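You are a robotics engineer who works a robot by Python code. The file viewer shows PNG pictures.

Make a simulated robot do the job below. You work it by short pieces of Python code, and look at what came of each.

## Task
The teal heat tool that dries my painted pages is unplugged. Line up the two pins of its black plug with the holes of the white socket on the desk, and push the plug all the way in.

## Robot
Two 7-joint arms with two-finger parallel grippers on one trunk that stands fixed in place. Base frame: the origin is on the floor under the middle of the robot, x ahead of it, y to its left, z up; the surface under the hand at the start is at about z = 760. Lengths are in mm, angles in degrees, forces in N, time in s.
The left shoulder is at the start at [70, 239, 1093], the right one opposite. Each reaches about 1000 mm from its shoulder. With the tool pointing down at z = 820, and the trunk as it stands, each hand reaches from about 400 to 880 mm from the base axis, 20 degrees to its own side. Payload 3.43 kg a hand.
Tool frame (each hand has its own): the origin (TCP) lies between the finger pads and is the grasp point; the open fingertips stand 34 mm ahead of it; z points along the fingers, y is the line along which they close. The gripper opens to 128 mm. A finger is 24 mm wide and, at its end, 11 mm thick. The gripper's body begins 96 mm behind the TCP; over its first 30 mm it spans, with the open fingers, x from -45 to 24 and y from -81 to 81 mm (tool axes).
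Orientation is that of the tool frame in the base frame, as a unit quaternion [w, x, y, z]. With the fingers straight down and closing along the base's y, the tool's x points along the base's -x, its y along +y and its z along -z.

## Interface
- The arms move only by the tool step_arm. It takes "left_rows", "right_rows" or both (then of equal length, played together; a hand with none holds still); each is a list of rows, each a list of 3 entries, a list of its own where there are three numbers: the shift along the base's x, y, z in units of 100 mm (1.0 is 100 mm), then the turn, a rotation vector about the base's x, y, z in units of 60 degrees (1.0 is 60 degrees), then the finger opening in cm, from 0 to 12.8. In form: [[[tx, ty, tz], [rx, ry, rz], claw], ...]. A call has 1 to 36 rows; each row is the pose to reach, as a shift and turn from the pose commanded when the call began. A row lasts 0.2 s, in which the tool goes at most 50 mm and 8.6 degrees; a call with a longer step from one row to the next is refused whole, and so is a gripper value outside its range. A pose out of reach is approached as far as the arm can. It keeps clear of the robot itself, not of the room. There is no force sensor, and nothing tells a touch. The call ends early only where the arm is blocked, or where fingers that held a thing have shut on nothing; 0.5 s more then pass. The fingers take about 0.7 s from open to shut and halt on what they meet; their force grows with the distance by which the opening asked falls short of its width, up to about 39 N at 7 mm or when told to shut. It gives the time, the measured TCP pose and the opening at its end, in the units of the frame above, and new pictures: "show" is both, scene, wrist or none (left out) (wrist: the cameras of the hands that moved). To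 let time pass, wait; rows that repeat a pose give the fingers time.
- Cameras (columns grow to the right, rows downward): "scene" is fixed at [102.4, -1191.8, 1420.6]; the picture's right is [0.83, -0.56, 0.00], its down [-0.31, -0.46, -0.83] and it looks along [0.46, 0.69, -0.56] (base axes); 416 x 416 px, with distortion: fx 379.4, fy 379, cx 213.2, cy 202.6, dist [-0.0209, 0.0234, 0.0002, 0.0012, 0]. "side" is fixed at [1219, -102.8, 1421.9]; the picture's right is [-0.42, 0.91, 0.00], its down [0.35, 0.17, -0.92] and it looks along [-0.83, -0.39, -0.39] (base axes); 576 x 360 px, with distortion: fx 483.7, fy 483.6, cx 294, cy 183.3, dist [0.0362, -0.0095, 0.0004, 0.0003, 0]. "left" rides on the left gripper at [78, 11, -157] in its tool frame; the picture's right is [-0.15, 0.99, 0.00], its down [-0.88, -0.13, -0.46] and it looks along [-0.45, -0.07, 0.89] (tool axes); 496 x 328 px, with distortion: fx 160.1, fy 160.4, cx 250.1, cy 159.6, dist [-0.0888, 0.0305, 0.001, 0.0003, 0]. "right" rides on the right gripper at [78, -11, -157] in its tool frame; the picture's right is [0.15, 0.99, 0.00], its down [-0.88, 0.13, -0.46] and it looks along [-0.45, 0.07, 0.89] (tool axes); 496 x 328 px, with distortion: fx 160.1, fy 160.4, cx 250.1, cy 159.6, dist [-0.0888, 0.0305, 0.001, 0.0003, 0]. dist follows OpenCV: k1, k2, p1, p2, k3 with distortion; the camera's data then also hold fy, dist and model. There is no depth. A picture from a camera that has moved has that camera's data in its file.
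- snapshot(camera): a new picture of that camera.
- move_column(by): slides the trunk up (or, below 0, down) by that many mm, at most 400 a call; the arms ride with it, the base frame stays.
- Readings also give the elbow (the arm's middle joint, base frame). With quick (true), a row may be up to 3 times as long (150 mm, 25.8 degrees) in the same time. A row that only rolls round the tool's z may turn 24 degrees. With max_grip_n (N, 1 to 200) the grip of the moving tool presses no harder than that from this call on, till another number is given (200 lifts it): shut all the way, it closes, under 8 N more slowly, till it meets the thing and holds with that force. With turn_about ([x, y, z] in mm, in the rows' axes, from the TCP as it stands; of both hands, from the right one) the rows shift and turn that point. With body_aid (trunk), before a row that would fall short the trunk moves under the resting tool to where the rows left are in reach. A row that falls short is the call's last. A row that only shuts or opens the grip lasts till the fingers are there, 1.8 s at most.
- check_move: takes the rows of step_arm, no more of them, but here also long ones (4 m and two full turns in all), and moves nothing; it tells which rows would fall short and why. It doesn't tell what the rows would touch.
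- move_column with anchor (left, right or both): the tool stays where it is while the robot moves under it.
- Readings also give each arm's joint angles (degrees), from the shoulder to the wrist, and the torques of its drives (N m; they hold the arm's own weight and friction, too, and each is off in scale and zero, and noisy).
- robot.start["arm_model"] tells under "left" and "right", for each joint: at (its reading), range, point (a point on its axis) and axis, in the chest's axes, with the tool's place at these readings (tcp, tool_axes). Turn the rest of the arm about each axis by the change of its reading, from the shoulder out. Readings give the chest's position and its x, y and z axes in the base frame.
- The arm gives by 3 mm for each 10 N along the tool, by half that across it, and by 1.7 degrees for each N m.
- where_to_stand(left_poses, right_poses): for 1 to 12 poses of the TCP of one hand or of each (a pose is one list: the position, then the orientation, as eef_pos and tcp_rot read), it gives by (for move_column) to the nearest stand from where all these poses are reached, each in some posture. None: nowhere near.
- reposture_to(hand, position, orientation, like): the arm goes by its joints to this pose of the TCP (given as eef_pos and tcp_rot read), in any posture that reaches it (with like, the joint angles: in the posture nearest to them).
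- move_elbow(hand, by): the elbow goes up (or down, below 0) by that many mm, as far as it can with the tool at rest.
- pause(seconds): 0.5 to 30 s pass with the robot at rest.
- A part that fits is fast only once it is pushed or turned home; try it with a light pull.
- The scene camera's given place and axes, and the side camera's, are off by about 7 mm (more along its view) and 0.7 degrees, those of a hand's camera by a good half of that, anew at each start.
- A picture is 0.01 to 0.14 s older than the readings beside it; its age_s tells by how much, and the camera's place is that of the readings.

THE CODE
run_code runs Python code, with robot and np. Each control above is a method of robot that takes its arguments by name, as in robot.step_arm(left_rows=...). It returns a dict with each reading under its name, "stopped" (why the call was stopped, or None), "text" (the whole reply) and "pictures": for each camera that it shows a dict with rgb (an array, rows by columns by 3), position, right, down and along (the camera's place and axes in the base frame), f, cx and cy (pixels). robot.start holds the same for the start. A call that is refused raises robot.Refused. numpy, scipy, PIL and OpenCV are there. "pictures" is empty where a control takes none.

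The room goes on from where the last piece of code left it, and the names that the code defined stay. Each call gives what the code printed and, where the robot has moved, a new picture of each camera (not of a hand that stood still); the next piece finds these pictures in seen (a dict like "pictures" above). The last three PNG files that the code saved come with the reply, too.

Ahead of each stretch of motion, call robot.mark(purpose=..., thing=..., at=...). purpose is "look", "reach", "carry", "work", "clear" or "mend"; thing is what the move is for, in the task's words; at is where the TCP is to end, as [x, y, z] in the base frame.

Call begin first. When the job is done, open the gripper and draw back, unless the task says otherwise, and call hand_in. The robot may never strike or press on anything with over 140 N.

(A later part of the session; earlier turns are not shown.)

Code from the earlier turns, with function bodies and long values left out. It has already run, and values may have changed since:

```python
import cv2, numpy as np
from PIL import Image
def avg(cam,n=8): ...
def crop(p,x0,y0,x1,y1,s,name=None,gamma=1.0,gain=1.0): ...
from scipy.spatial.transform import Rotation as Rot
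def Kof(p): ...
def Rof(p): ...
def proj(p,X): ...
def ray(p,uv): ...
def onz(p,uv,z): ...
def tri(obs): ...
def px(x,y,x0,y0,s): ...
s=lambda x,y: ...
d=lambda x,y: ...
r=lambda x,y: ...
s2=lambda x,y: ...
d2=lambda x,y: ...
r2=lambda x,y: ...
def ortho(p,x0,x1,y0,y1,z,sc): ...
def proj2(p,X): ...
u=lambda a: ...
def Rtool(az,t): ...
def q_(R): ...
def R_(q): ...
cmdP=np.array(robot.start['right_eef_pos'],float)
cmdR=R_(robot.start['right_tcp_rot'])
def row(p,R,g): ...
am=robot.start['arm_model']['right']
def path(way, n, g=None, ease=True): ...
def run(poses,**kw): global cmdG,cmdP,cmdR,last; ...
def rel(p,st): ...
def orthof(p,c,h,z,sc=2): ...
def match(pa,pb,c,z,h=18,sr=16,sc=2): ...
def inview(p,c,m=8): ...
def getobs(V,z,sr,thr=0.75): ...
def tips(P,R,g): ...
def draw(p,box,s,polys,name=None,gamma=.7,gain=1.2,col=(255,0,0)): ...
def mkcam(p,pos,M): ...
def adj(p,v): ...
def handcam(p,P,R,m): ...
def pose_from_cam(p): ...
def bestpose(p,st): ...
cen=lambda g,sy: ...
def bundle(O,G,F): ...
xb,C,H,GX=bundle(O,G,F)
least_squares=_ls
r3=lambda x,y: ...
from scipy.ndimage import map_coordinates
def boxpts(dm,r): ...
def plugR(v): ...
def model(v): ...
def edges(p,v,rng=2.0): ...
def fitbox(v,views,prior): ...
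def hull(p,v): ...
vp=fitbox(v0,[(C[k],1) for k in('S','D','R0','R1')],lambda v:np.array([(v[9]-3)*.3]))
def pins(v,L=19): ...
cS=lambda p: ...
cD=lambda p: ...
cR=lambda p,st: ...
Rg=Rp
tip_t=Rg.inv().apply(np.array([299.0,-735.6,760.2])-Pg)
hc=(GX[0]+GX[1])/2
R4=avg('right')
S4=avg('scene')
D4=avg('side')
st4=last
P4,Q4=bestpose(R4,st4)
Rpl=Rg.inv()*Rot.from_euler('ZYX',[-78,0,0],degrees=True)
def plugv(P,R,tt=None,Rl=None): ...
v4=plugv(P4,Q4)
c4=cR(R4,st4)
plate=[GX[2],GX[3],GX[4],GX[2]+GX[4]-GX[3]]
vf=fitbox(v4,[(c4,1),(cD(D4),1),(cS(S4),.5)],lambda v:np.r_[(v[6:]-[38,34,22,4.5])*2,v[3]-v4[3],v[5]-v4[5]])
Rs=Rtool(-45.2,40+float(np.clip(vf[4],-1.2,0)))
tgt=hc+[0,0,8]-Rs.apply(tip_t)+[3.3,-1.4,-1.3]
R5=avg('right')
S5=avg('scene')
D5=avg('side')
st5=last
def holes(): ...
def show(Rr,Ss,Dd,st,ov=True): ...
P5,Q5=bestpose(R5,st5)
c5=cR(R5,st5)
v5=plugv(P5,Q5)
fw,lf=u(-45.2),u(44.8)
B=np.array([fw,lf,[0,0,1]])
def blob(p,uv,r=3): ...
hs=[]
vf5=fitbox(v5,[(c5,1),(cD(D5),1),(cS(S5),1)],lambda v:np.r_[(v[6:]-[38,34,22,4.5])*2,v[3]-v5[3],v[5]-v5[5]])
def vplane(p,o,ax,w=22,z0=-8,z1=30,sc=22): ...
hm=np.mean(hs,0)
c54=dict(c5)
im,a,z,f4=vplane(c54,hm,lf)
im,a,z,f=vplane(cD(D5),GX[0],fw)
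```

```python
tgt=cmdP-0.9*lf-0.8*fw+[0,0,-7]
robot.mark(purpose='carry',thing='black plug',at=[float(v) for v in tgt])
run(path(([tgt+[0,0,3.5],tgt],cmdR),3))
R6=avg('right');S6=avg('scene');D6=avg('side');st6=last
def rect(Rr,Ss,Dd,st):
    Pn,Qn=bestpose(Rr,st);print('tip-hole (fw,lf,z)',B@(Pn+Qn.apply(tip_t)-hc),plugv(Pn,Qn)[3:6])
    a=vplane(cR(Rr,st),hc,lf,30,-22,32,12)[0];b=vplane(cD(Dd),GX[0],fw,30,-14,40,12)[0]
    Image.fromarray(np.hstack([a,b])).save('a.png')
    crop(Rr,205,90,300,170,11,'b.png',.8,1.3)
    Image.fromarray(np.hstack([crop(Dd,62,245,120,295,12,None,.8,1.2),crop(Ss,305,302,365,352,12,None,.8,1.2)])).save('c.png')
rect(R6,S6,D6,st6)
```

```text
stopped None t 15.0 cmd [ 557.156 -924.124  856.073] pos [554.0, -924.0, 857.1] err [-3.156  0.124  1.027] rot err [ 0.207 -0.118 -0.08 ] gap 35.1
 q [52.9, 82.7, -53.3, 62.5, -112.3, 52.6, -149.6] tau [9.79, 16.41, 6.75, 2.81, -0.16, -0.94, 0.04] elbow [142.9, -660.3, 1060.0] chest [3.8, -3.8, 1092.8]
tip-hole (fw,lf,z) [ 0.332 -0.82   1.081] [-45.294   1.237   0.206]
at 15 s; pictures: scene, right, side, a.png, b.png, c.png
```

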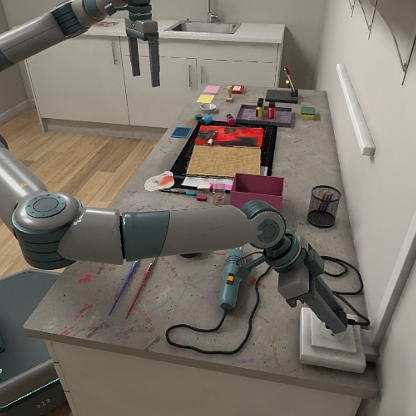

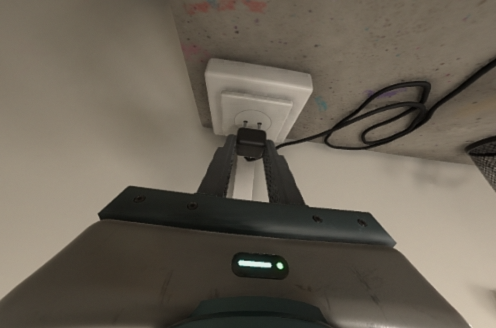

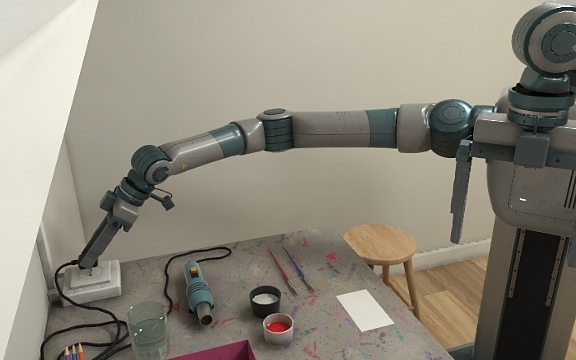

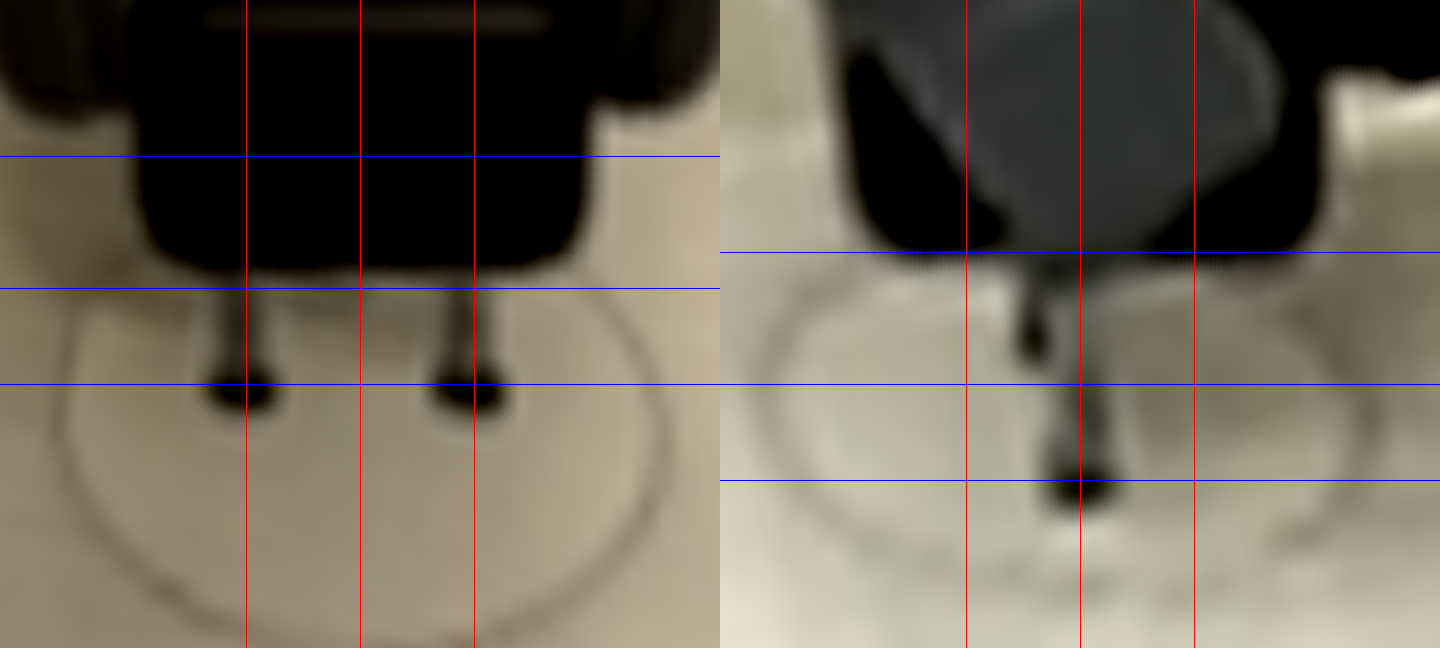

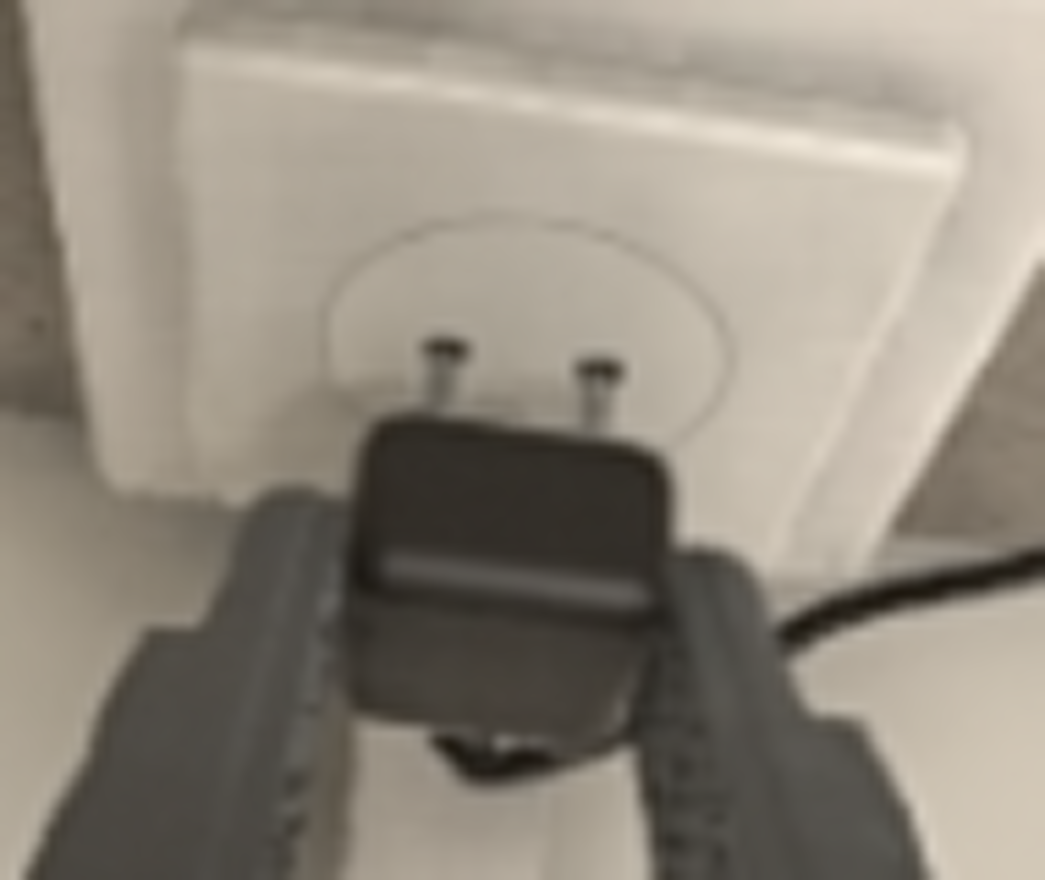

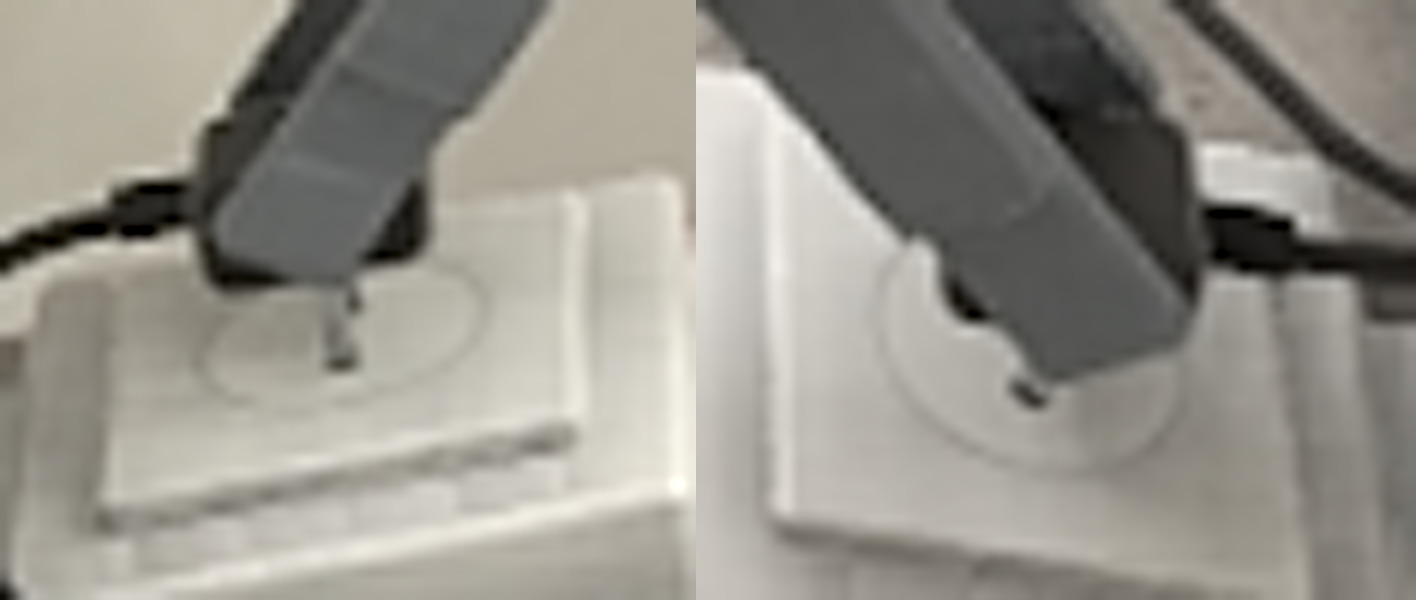

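```python
mouth=cmdP.copy()
robot.mark(purpose='work',thing='black plug',at=[float(v) for v in mouth+[0,0,-21]])
run(path(([mouth+[0,0,-11]+0.1*lf],cmdR),5))
R7=avg('right');S7=avg('scene');D7=avg('side');st7=last
rect(R7,S7,D7,st7)
```

```text
stopped None t 16.2 cmd [ 557.227 -924.053  845.073] pos [553.5, -923.2, 848.9] err [-3.727  0.853  3.827] rot err [-0.005 -0.346 -0.17 ] gap 35.1
 q [51.9, 82.5, -53.6, 62.1, -111.9, 51.1, -149.5] tau [6.73, 14.96, 4.44, 1.64, -0.06, -0.16, 0.11] elbow [146.8, -659.8, 1058.2] chest [2.6, -2.1, 1092.7]
tip-hole (fw,lf,z) [-0.379 -0.972 -6.711] [-45.284   0.96    0.202]
at 16 s; pictures: scene, right, side, a.png, b.png, c.png
```

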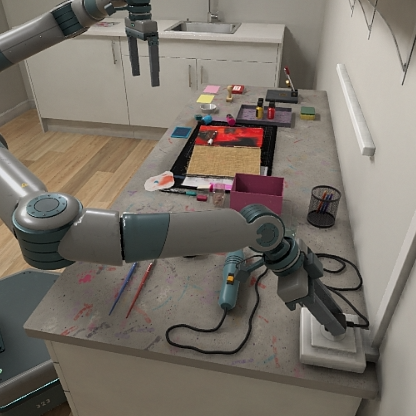

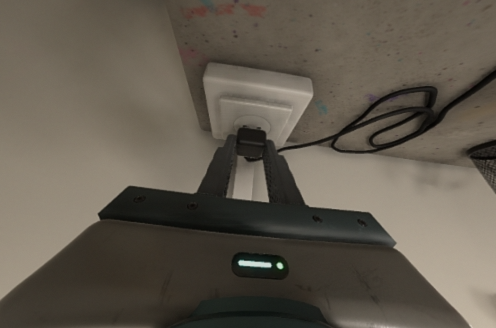

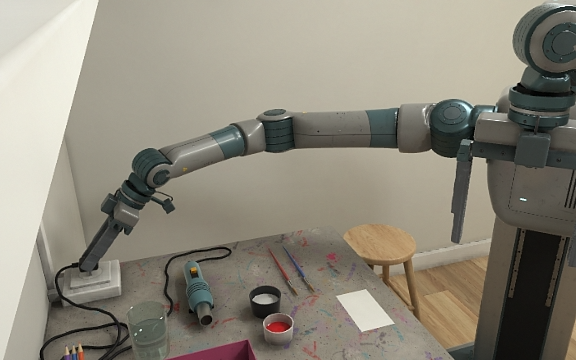

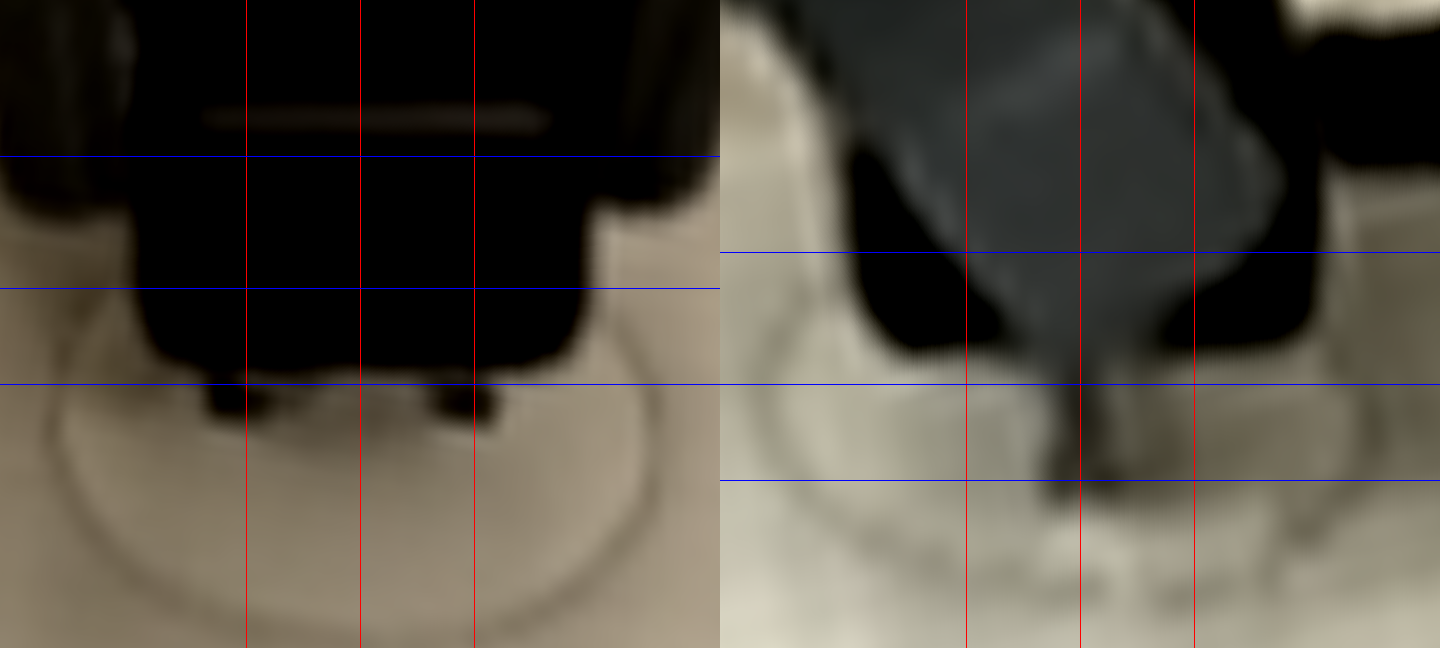

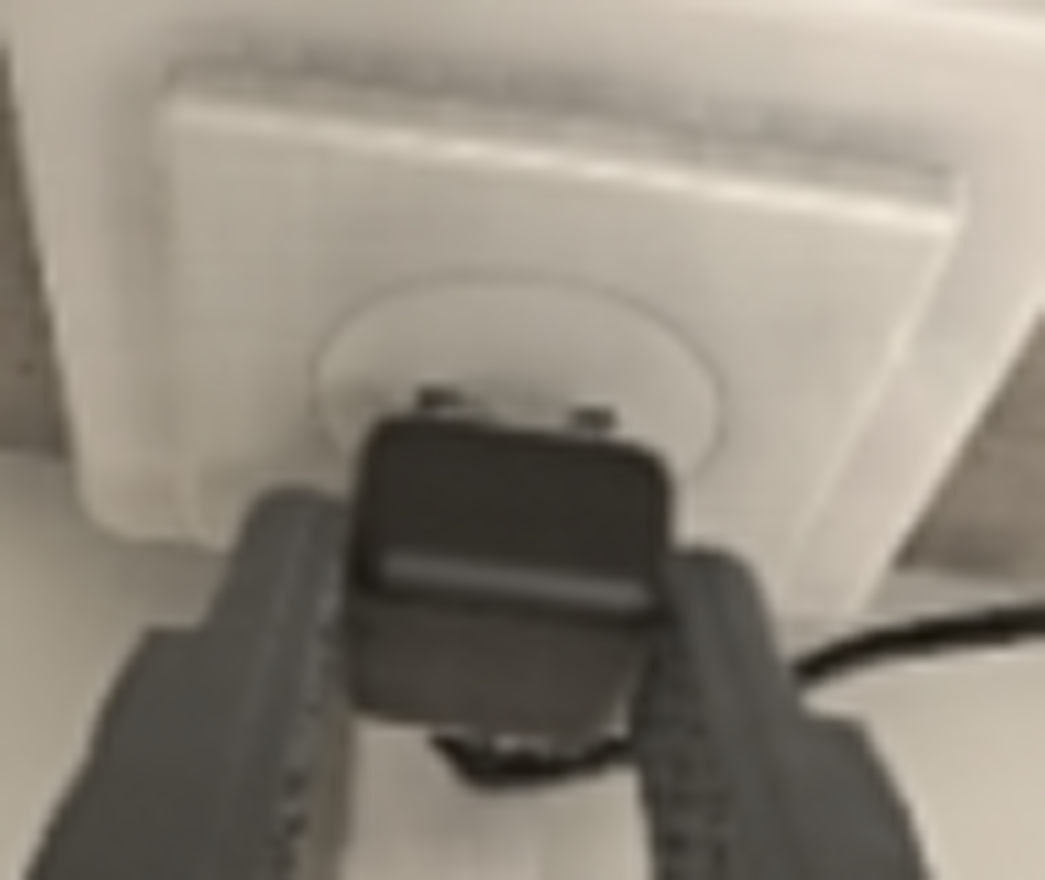

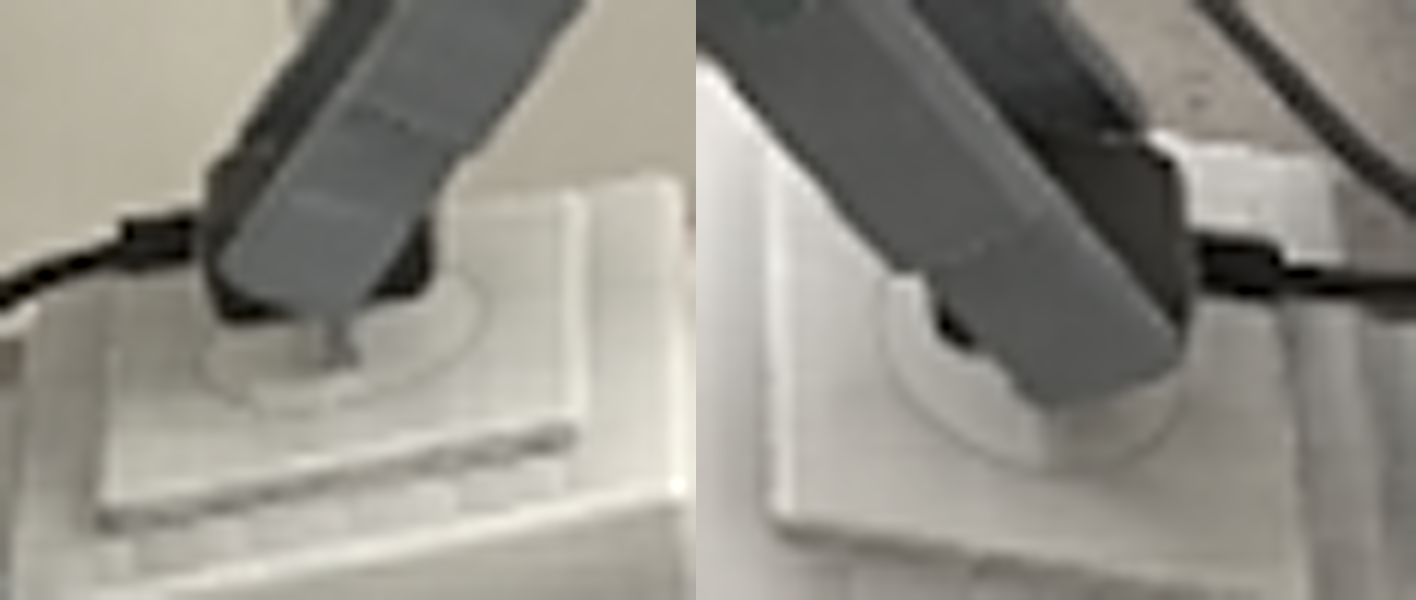

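```python
run(path(([mouth+[0,0,-27.5]+1.6*fw],cmdR),7))
R8=avg('right');S8=avg('scene');D8=avg('side');st8=last
rect(R8,S8,D8,st8)
```

```text
stopped None t 18.0 cmd [ 558.283 -925.259  828.573] pos [554.3, -923.3, 842.3] err [-3.983  1.959 13.727] rot err [-0.142 -0.758  0.124] gap 35.1
 q [50.8, 82.0, -53.9, 61.2, -111.6, 49.4, -149.4] tau [1.46, 8.65, 0.12, 0.29, 0.36, 1.0, 0.05] elbow [148.3, -663.1, 1054.8] chest [2.0, -0.9, 1094.3]
tip-hole (fw,lf,z) [  0.44   -0.137 -14.05 ] [-45.092   0.578   0.457]
at 18 s; pictures: scene, right, side, a.png, b.png, c.png
```

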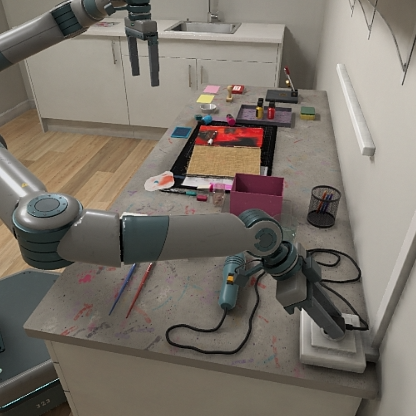

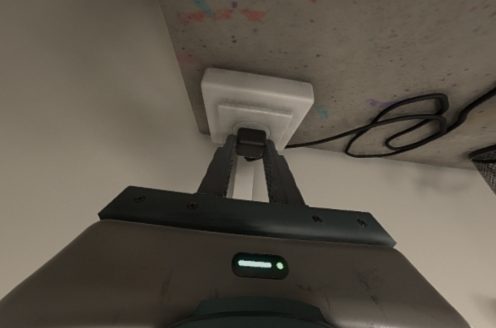

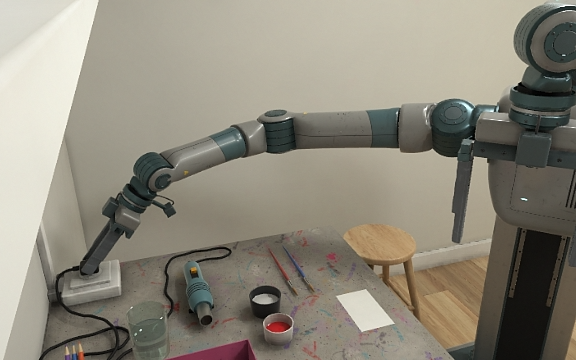

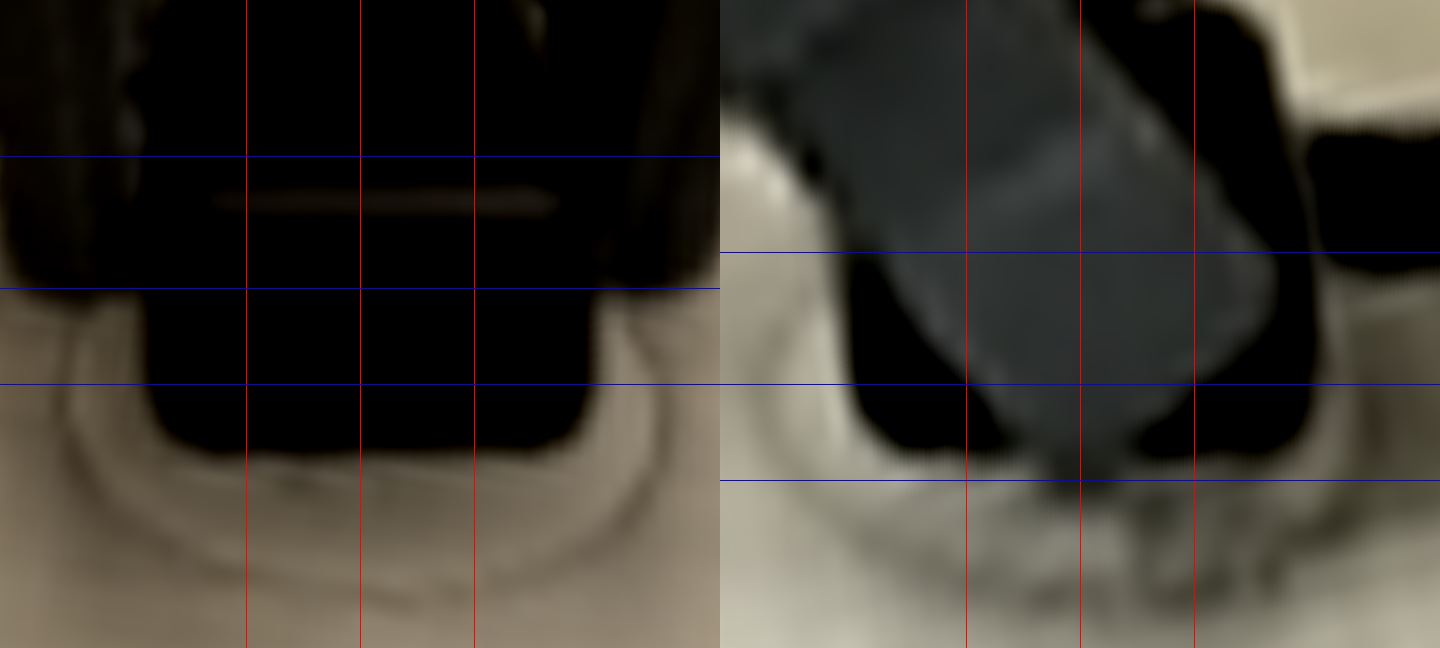

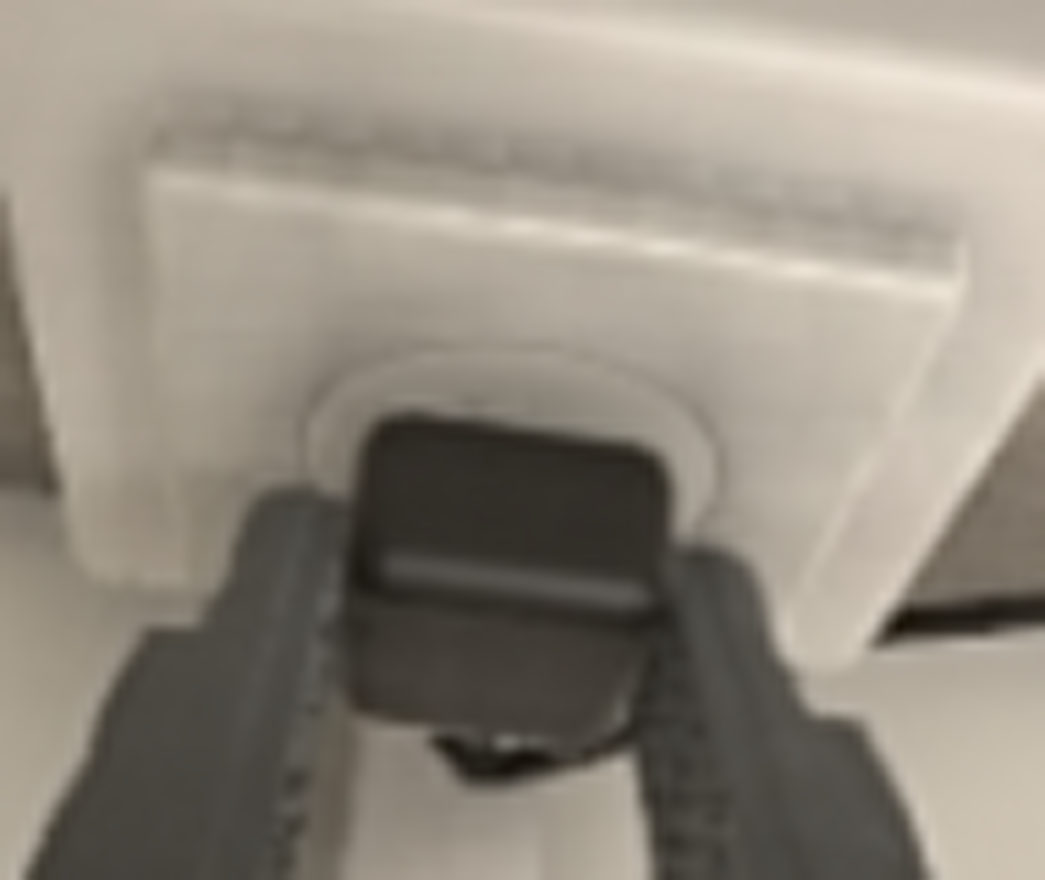

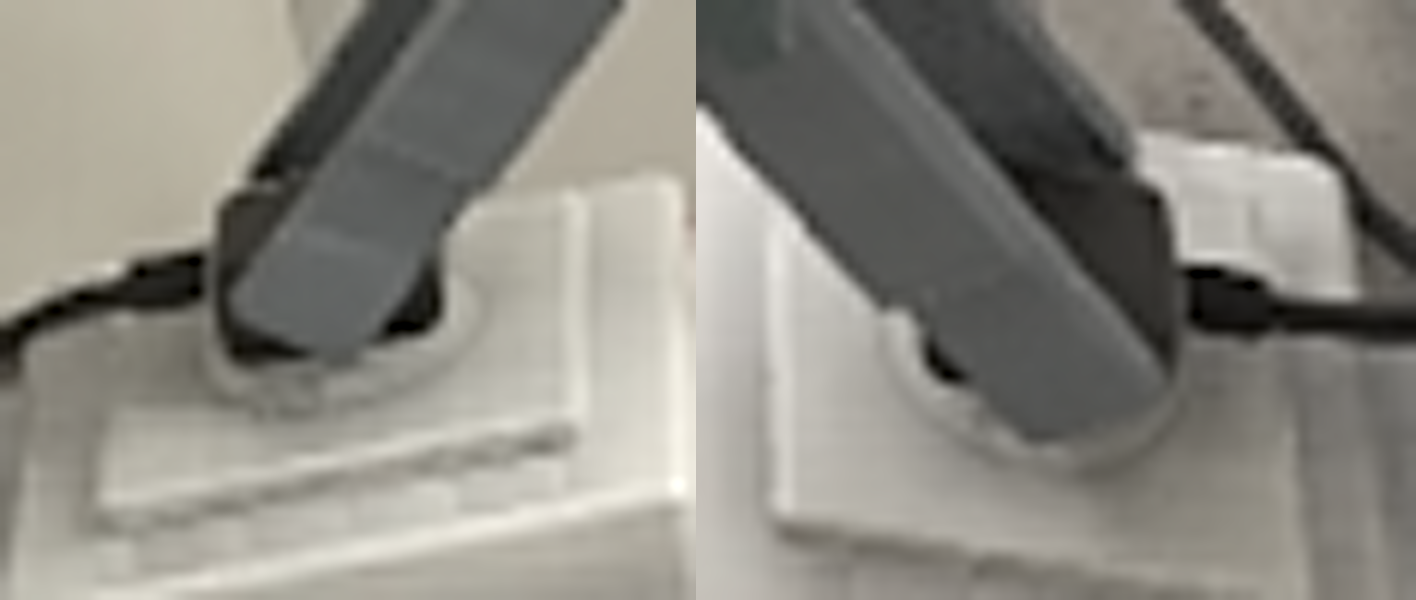

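```python
def fk(st):
    q=np.radians(np.array(st['right_joint angles'])-am['at']);R=Rot.identity();t=np.zeros(3);ax=[];pp_=[]
    for i in range(7):
        a=R.apply(am['axis'][i]);p=R.apply(am['point'][i])+t;ax.append(a);pp_.append(p)
        dR=Rot.from_rotvec(a*q[i]);R=dR*R;t=dR.apply(t-p)+p
    A=np.array(st['chest axes']).T;c=np.array(st['chest position'])
    return A@(R.apply(am['tcp'])+t)+c,np.array(ax)@A.T,np.array(pp_)@A.T+c
tau0=(np.array(st5['right_joint torques'])+st6['right_joint torques'])/2
def force(st):
    tcp,ax,pp_=fk(st);J=np.cross(ax,(hc-pp_)/1000);dt=np.array(st['right_joint torques'])-tau0
    f=np.linalg.lstsq(J,dt,rcond=None)[0];print('fk',tcp,'read',st['right_eef_pos'],'F(fw,lf,z)',B@f,'res',J@f-dt)
for s_ in(st5,st6,st7,st8):force(s_)
```

```text
fk [ 552.779 -921.649  867.068] read [556.2, -923.6, 864.6] F(fw,lf,z) [ 1.786 -0.011 -0.605] res [-0.038  0.139 -0.217  0.254 -0.062 -0.275  0.02 ]
fk [ 551.764 -921.709  861.062] read [554.0, -924.0, 857.1] F(fw,lf,z) [-1.862  0.013  0.629] res [ 0.034 -0.133  0.214 -0.24   0.064  0.275 -0.021]
fk [ 551.171 -920.794  853.095] read [553.5, -923.2, 848.9] F(fw,lf,z) [-0.205 -1.432 -5.43 ] res [ 0.127 -0.103  0.029 -0.105 -0.105  0.242 -0.121]
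fk [ 551.538 -921.949  845.61 ] read [554.3, -923.3, 842.3] F(fw,lf,z) [  7.009  -1.392 -19.438] res [-0.061  0.136 -0.228  0.331 -0.277 -0.289 -0.064]
at 18 s; pictures: none, as the robot has not moved
```

```python
run(path(([mouth+[0,0,-40]+1.2*fw],cmdR),5))
R9=avg('right');S9=avg('scene');D9=avg('side');st9=last
rect(R9,S9,D9,st9);force(st9)
```

```text
stopped None t 19.3 cmd [ 558.001 -924.975  816.073] pos [554.8, -922.6, 836.5] err [-3.201  2.375 20.427] rot err [-0.537 -1.144  0.029] gap 35.1
 q [49.9, 81.9, -54.1, 61.0, -111.6, 48.0, -149.0] tau [-6.43, 5.01, -6.32, -0.01, 1.04, 3.21, 0.2] elbow [149.3, -660.5, 1054.5] chest [0.4, 1.5, 1094.9]
tip-hole (fw,lf,z) [  1.627  -0.294 -19.227] [-45.168   0.006   0.379]
fk [ 550.431 -920.942  841.537] read [554.8, -922.6, 836.5] F(fw,lf,z) [  2.795  -3.718 -31.655] res [ 0.333 -0.207 -0.011 -0.212 -0.223  0.535 -0.256]
at 19 s; pictures: scene, right, side, a.png, b.png, c.png
```

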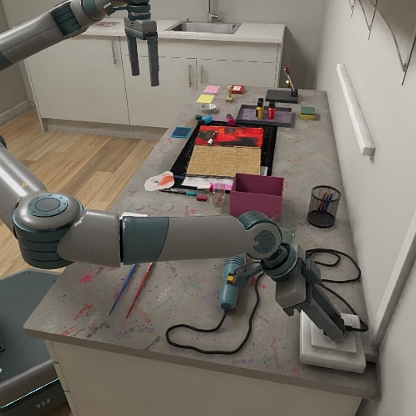

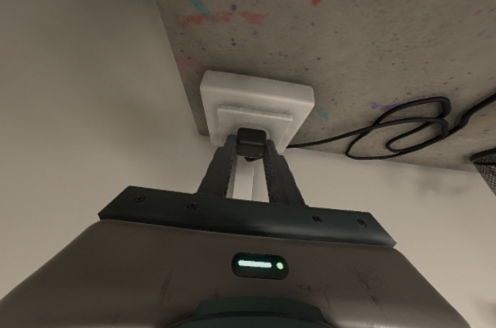

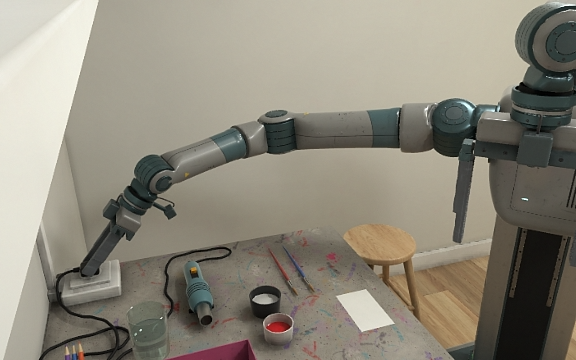

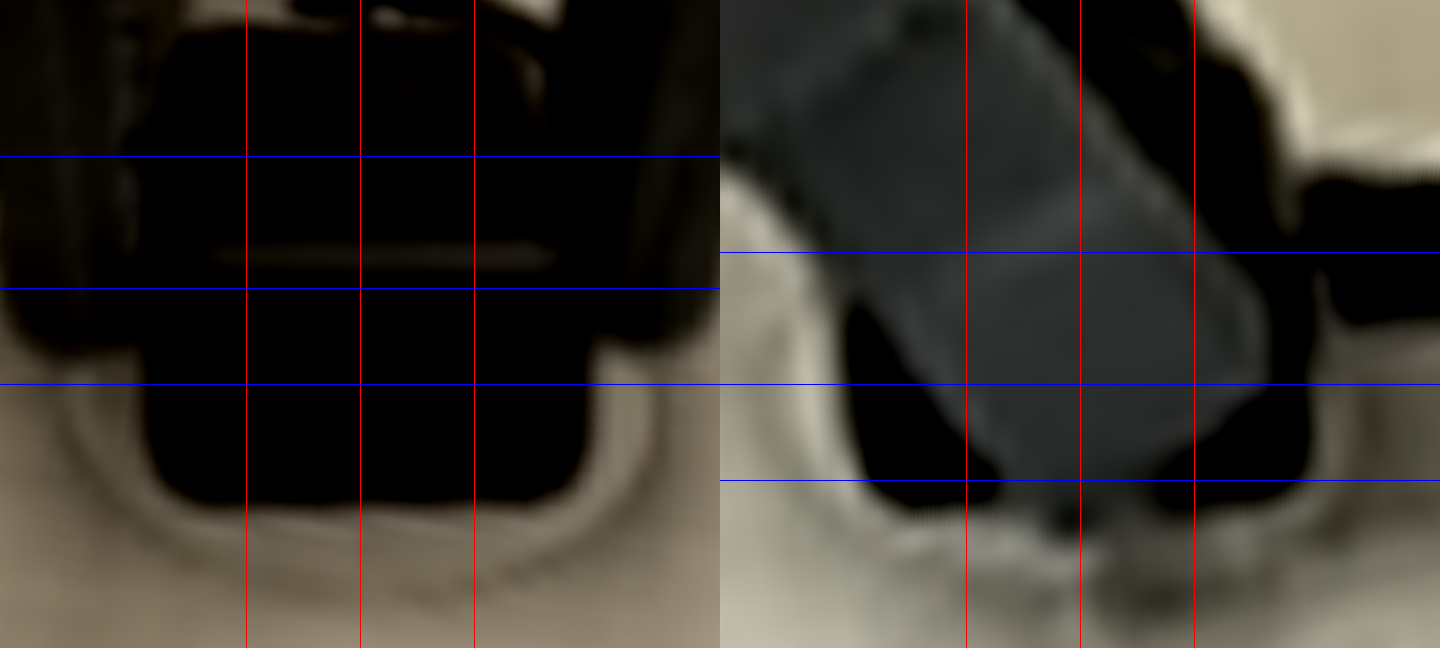

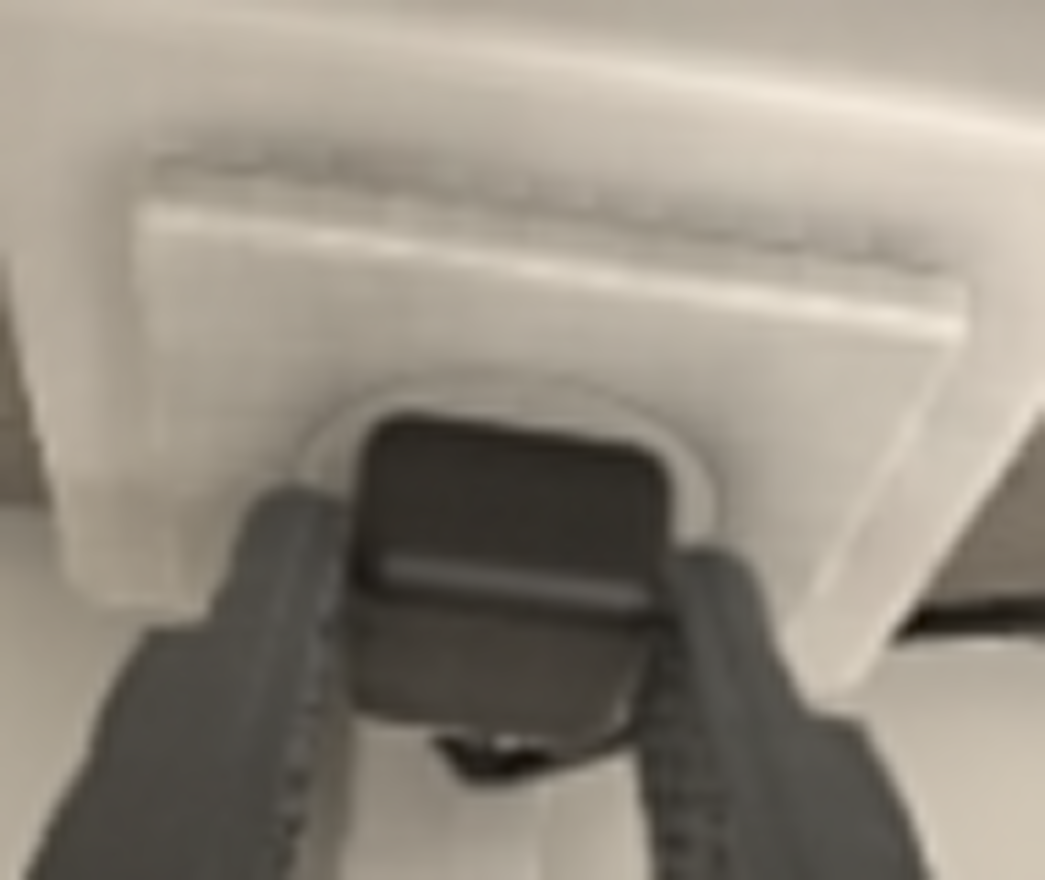

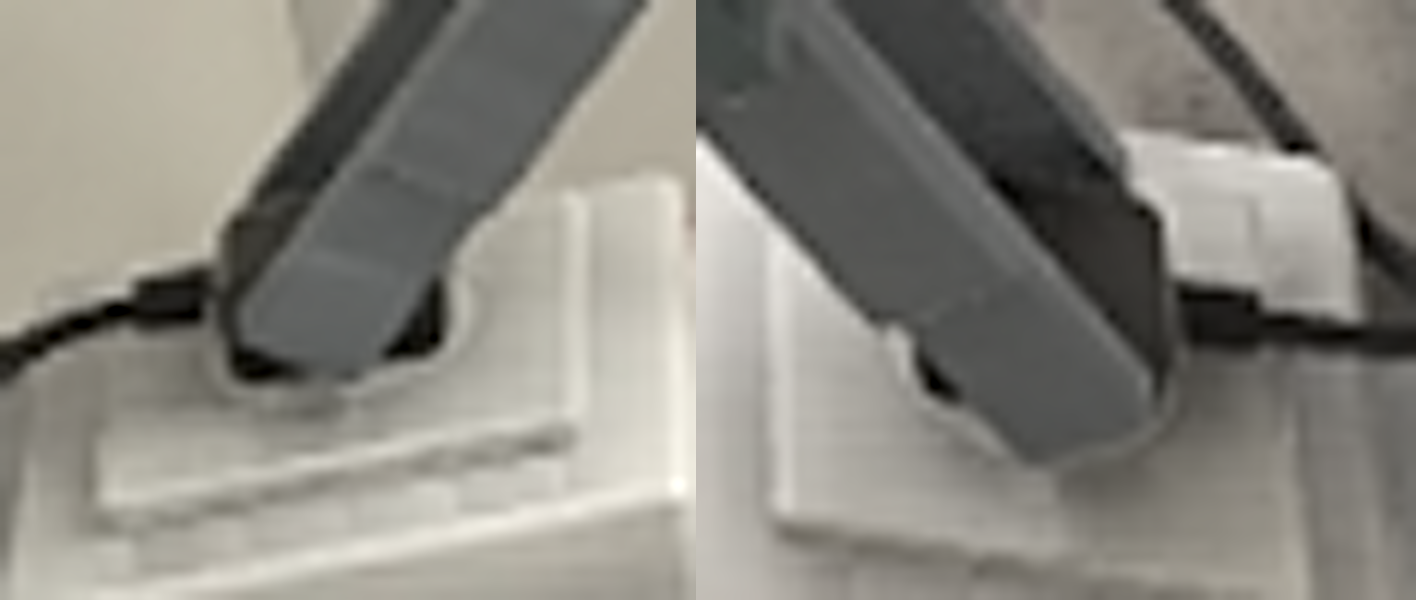

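```python
run(path(([mouth+[0,0,-47]+1.2*fw+0.3*lf],cmdR),3))
R10=avg('right');S10=avg('scene');D10=avg('side');st10=last
rect(R10,S10,D10,st10);force(st10)
def shift(pa,pb,box,init=(0,0)):
    x0,y0,x1,y1=box;yy,xx=np.mgrid[y0:y1,x0:x1];A=cv2.GaussianBlur(pa['rgb'].mean(2),(0,0),.8)[y0:y1,x0:x1];Bb=cv2.GaussianBlur(pb['rgb'].mean(2),(0,0),.8)
    f=lambda v:(map_coordinates(Bb,[yy+v[1],xx+v[0]],order=3)*v[2]+v[3]-A).ravel()
    return least_squares(f,[init[0]+.01,init[1]+.01,1,0]).x[:2]
for n,(a,b,c,d_) in {'7-8':(D7,D8,R7,R8),'8-9':(D8,D9,R8,R9),'9-10':(D9,D10,R9,R10)}.items():
    print(n,'side px',shift(a,b,(70,262,86,278)),'wrist px',shift(c,d_,(212,98,296,122),(0,3) if n!='9-10' else (0,0)))
```

```text
stopped None t 20.1 cmd [ 558.214 -924.764  809.073] pos [554.7, -922.4, 836.0] err [-3.514  2.364 26.927] rot err [-0.974 -1.63  -0.051] gap 35.1
 q [49.4, 81.9, -54.2, 61.2, -112.3, 46.9, -147.8] tau [-12.22, -1.22, -10.79, 0.65, 2.07, 4.85, 0.18] elbow [147.1, -660.1, 1054.3] chest [0.1, 3.6, 1094.3]
tip-hole (fw,lf,z) [  1.423   0.197 -20.039] [-45.28   -0.621   0.432]
fk [ 551.566 -920.226  841.263] read [554.7, -922.4, 836.0] F(fw,lf,z) [  2.213  -2.626 -42.995] res [ 0.554 -0.208 -0.253 -0.249 -0.15   0.558 -0.205]
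7-8 side px [0.675 3.233] wrist px [-0.407  5.869]
8-9 side px [0.417 1.506] wrist px [-0.391  3.022]
9-10 side px [-0.035  0.027] wrist px [-0.301  0.402]
at 20 s; pictures: scene, side, a.png, b.png, c.png
```

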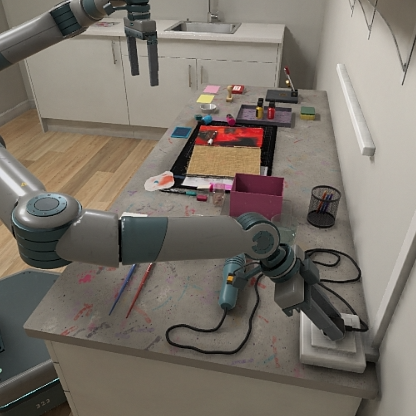

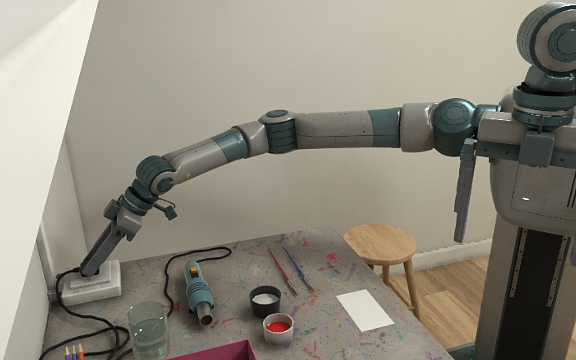

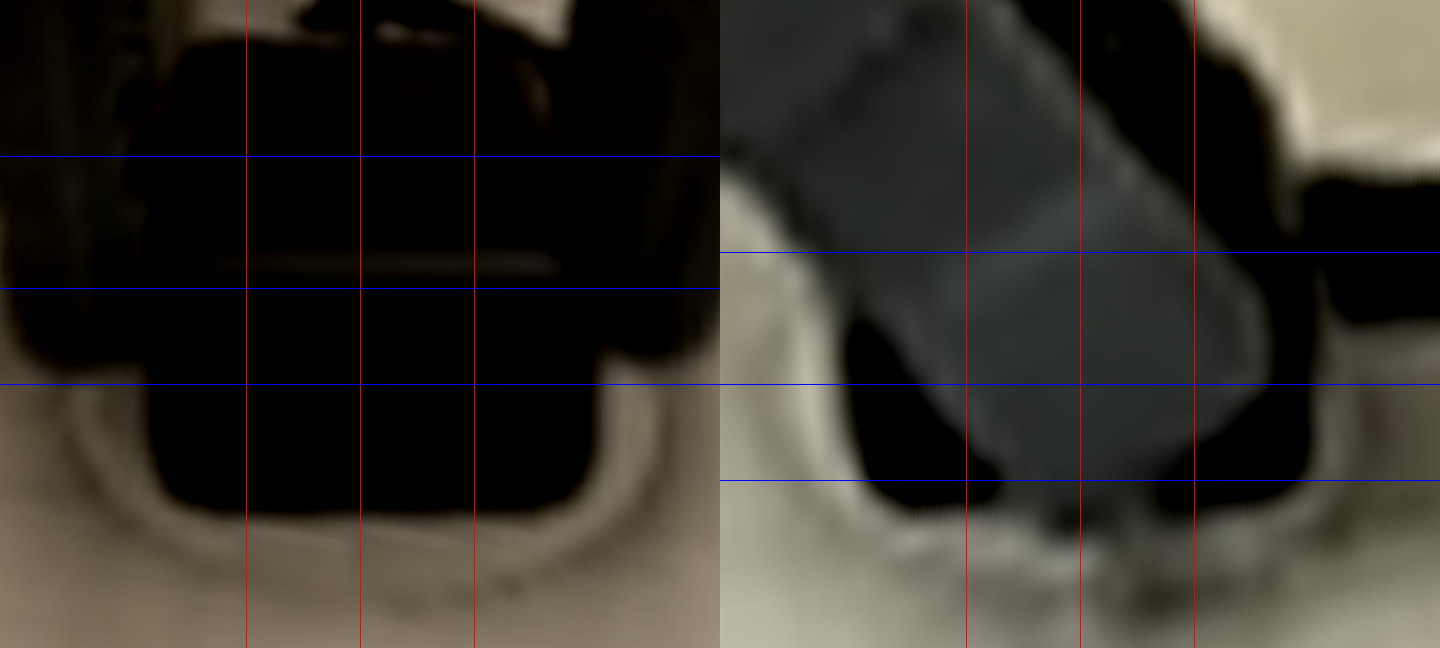

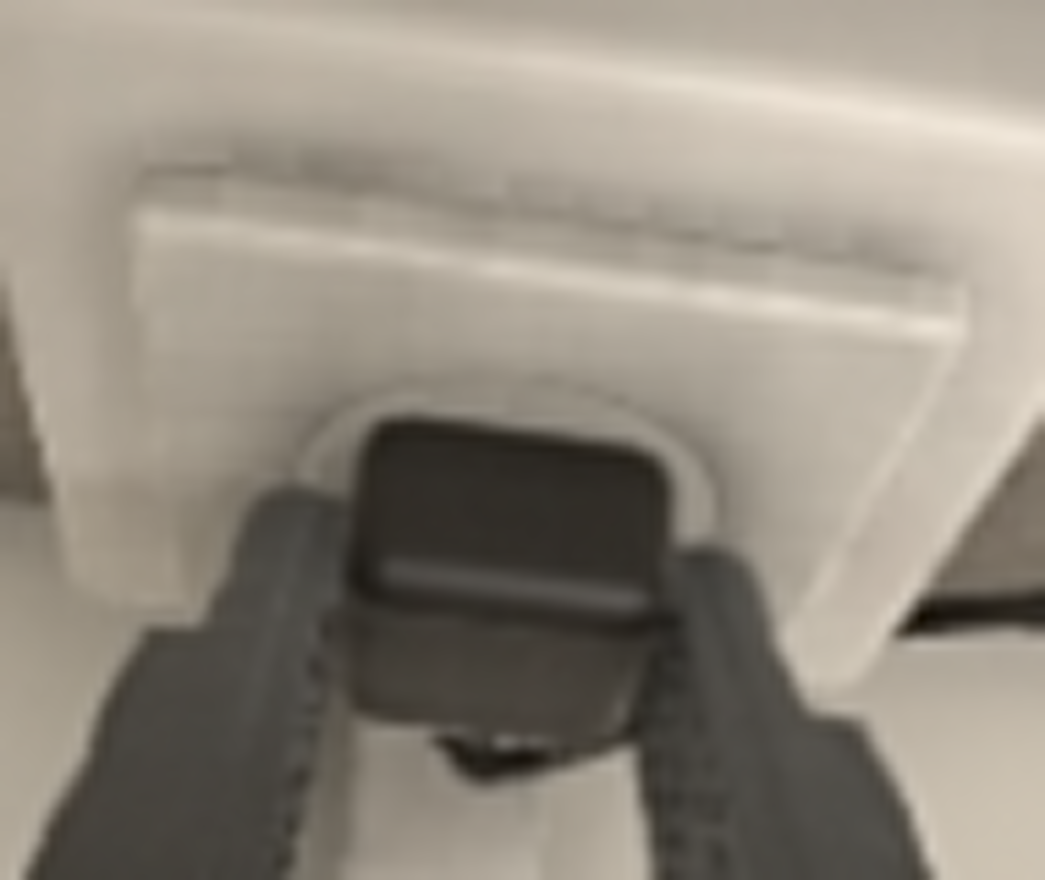

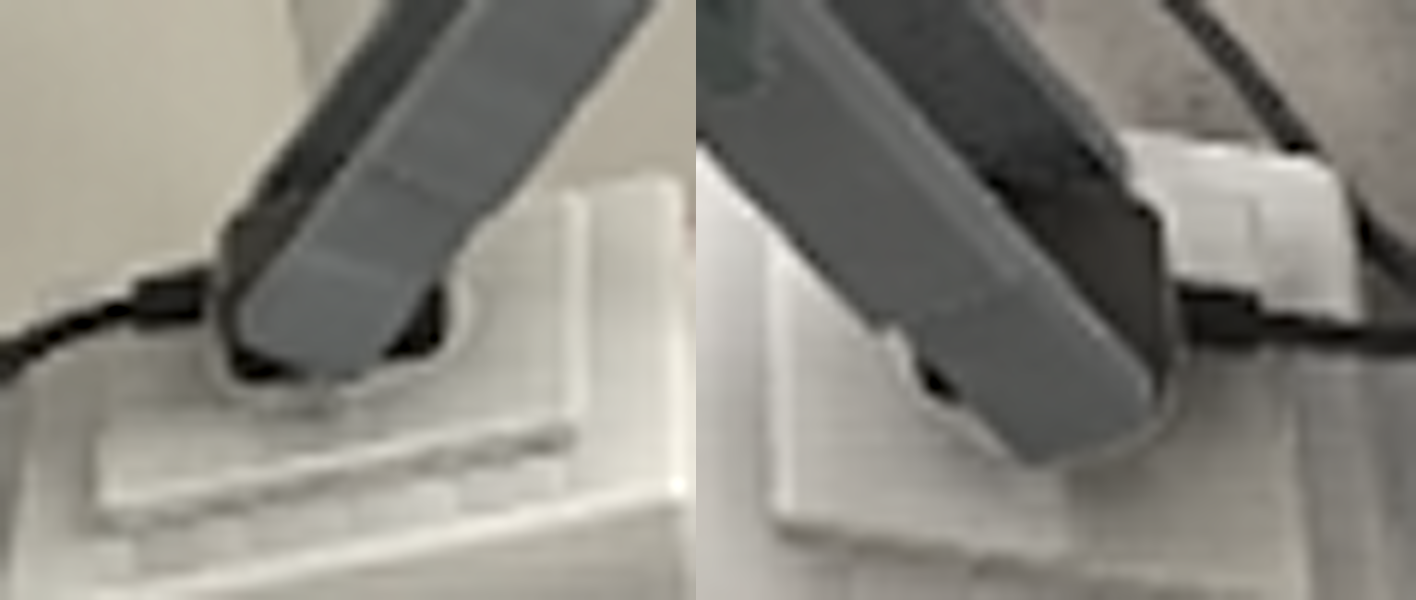

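```python
tgt=mouth+[0,0,-18.2]
robot.mark(purpose='work',thing='black plug',at=[float(v) for v in tgt])
run(path(([tgt],cmdR),6))
R11=avg('right');S11=avg('scene');D11=avg('side');st11=last
rect(R11,S11,D11,st11);force(st11)
print('side px',shift(D10,D11,(70,262,86,278)),'scene px',shift(S10,S11,(346,322,356,334)))
```

```text
stopped None t 21.8 cmd [ 557.156 -924.124  837.873] pos [555.9, -922.4, 837.7] err [-1.256  1.724 -0.173] rot err [-0.165 -0.631 -0.026] gap 35.1
 q [50.4, 82.4, -53.8, 62.3, -112.2, 49.3, -148.3] tau [12.6, 18.64, 9.09, 1.22, -0.64, -1.41, -0.12] elbow [145.7, -661.7, 1056.0] chest [3.7, -4.4, 1093.1]
tip-hole (fw,lf,z) [  1.189   0.391 -18.407] [-45.263   0.634   0.215]
fk [ 552.776 -922.036  841.786] read [555.9, -922.4, 837.7] F(fw,lf,z) [ 2.346 -1.076  4.265] res [-0.33   0.2   -0.04   0.425 -0.291 -0.459  0.129]
side px [-0.361  0.169] scene px [0.291 0.096]
at 22 s; pictures: scene, left, side, a.png, b.png, c.png
```

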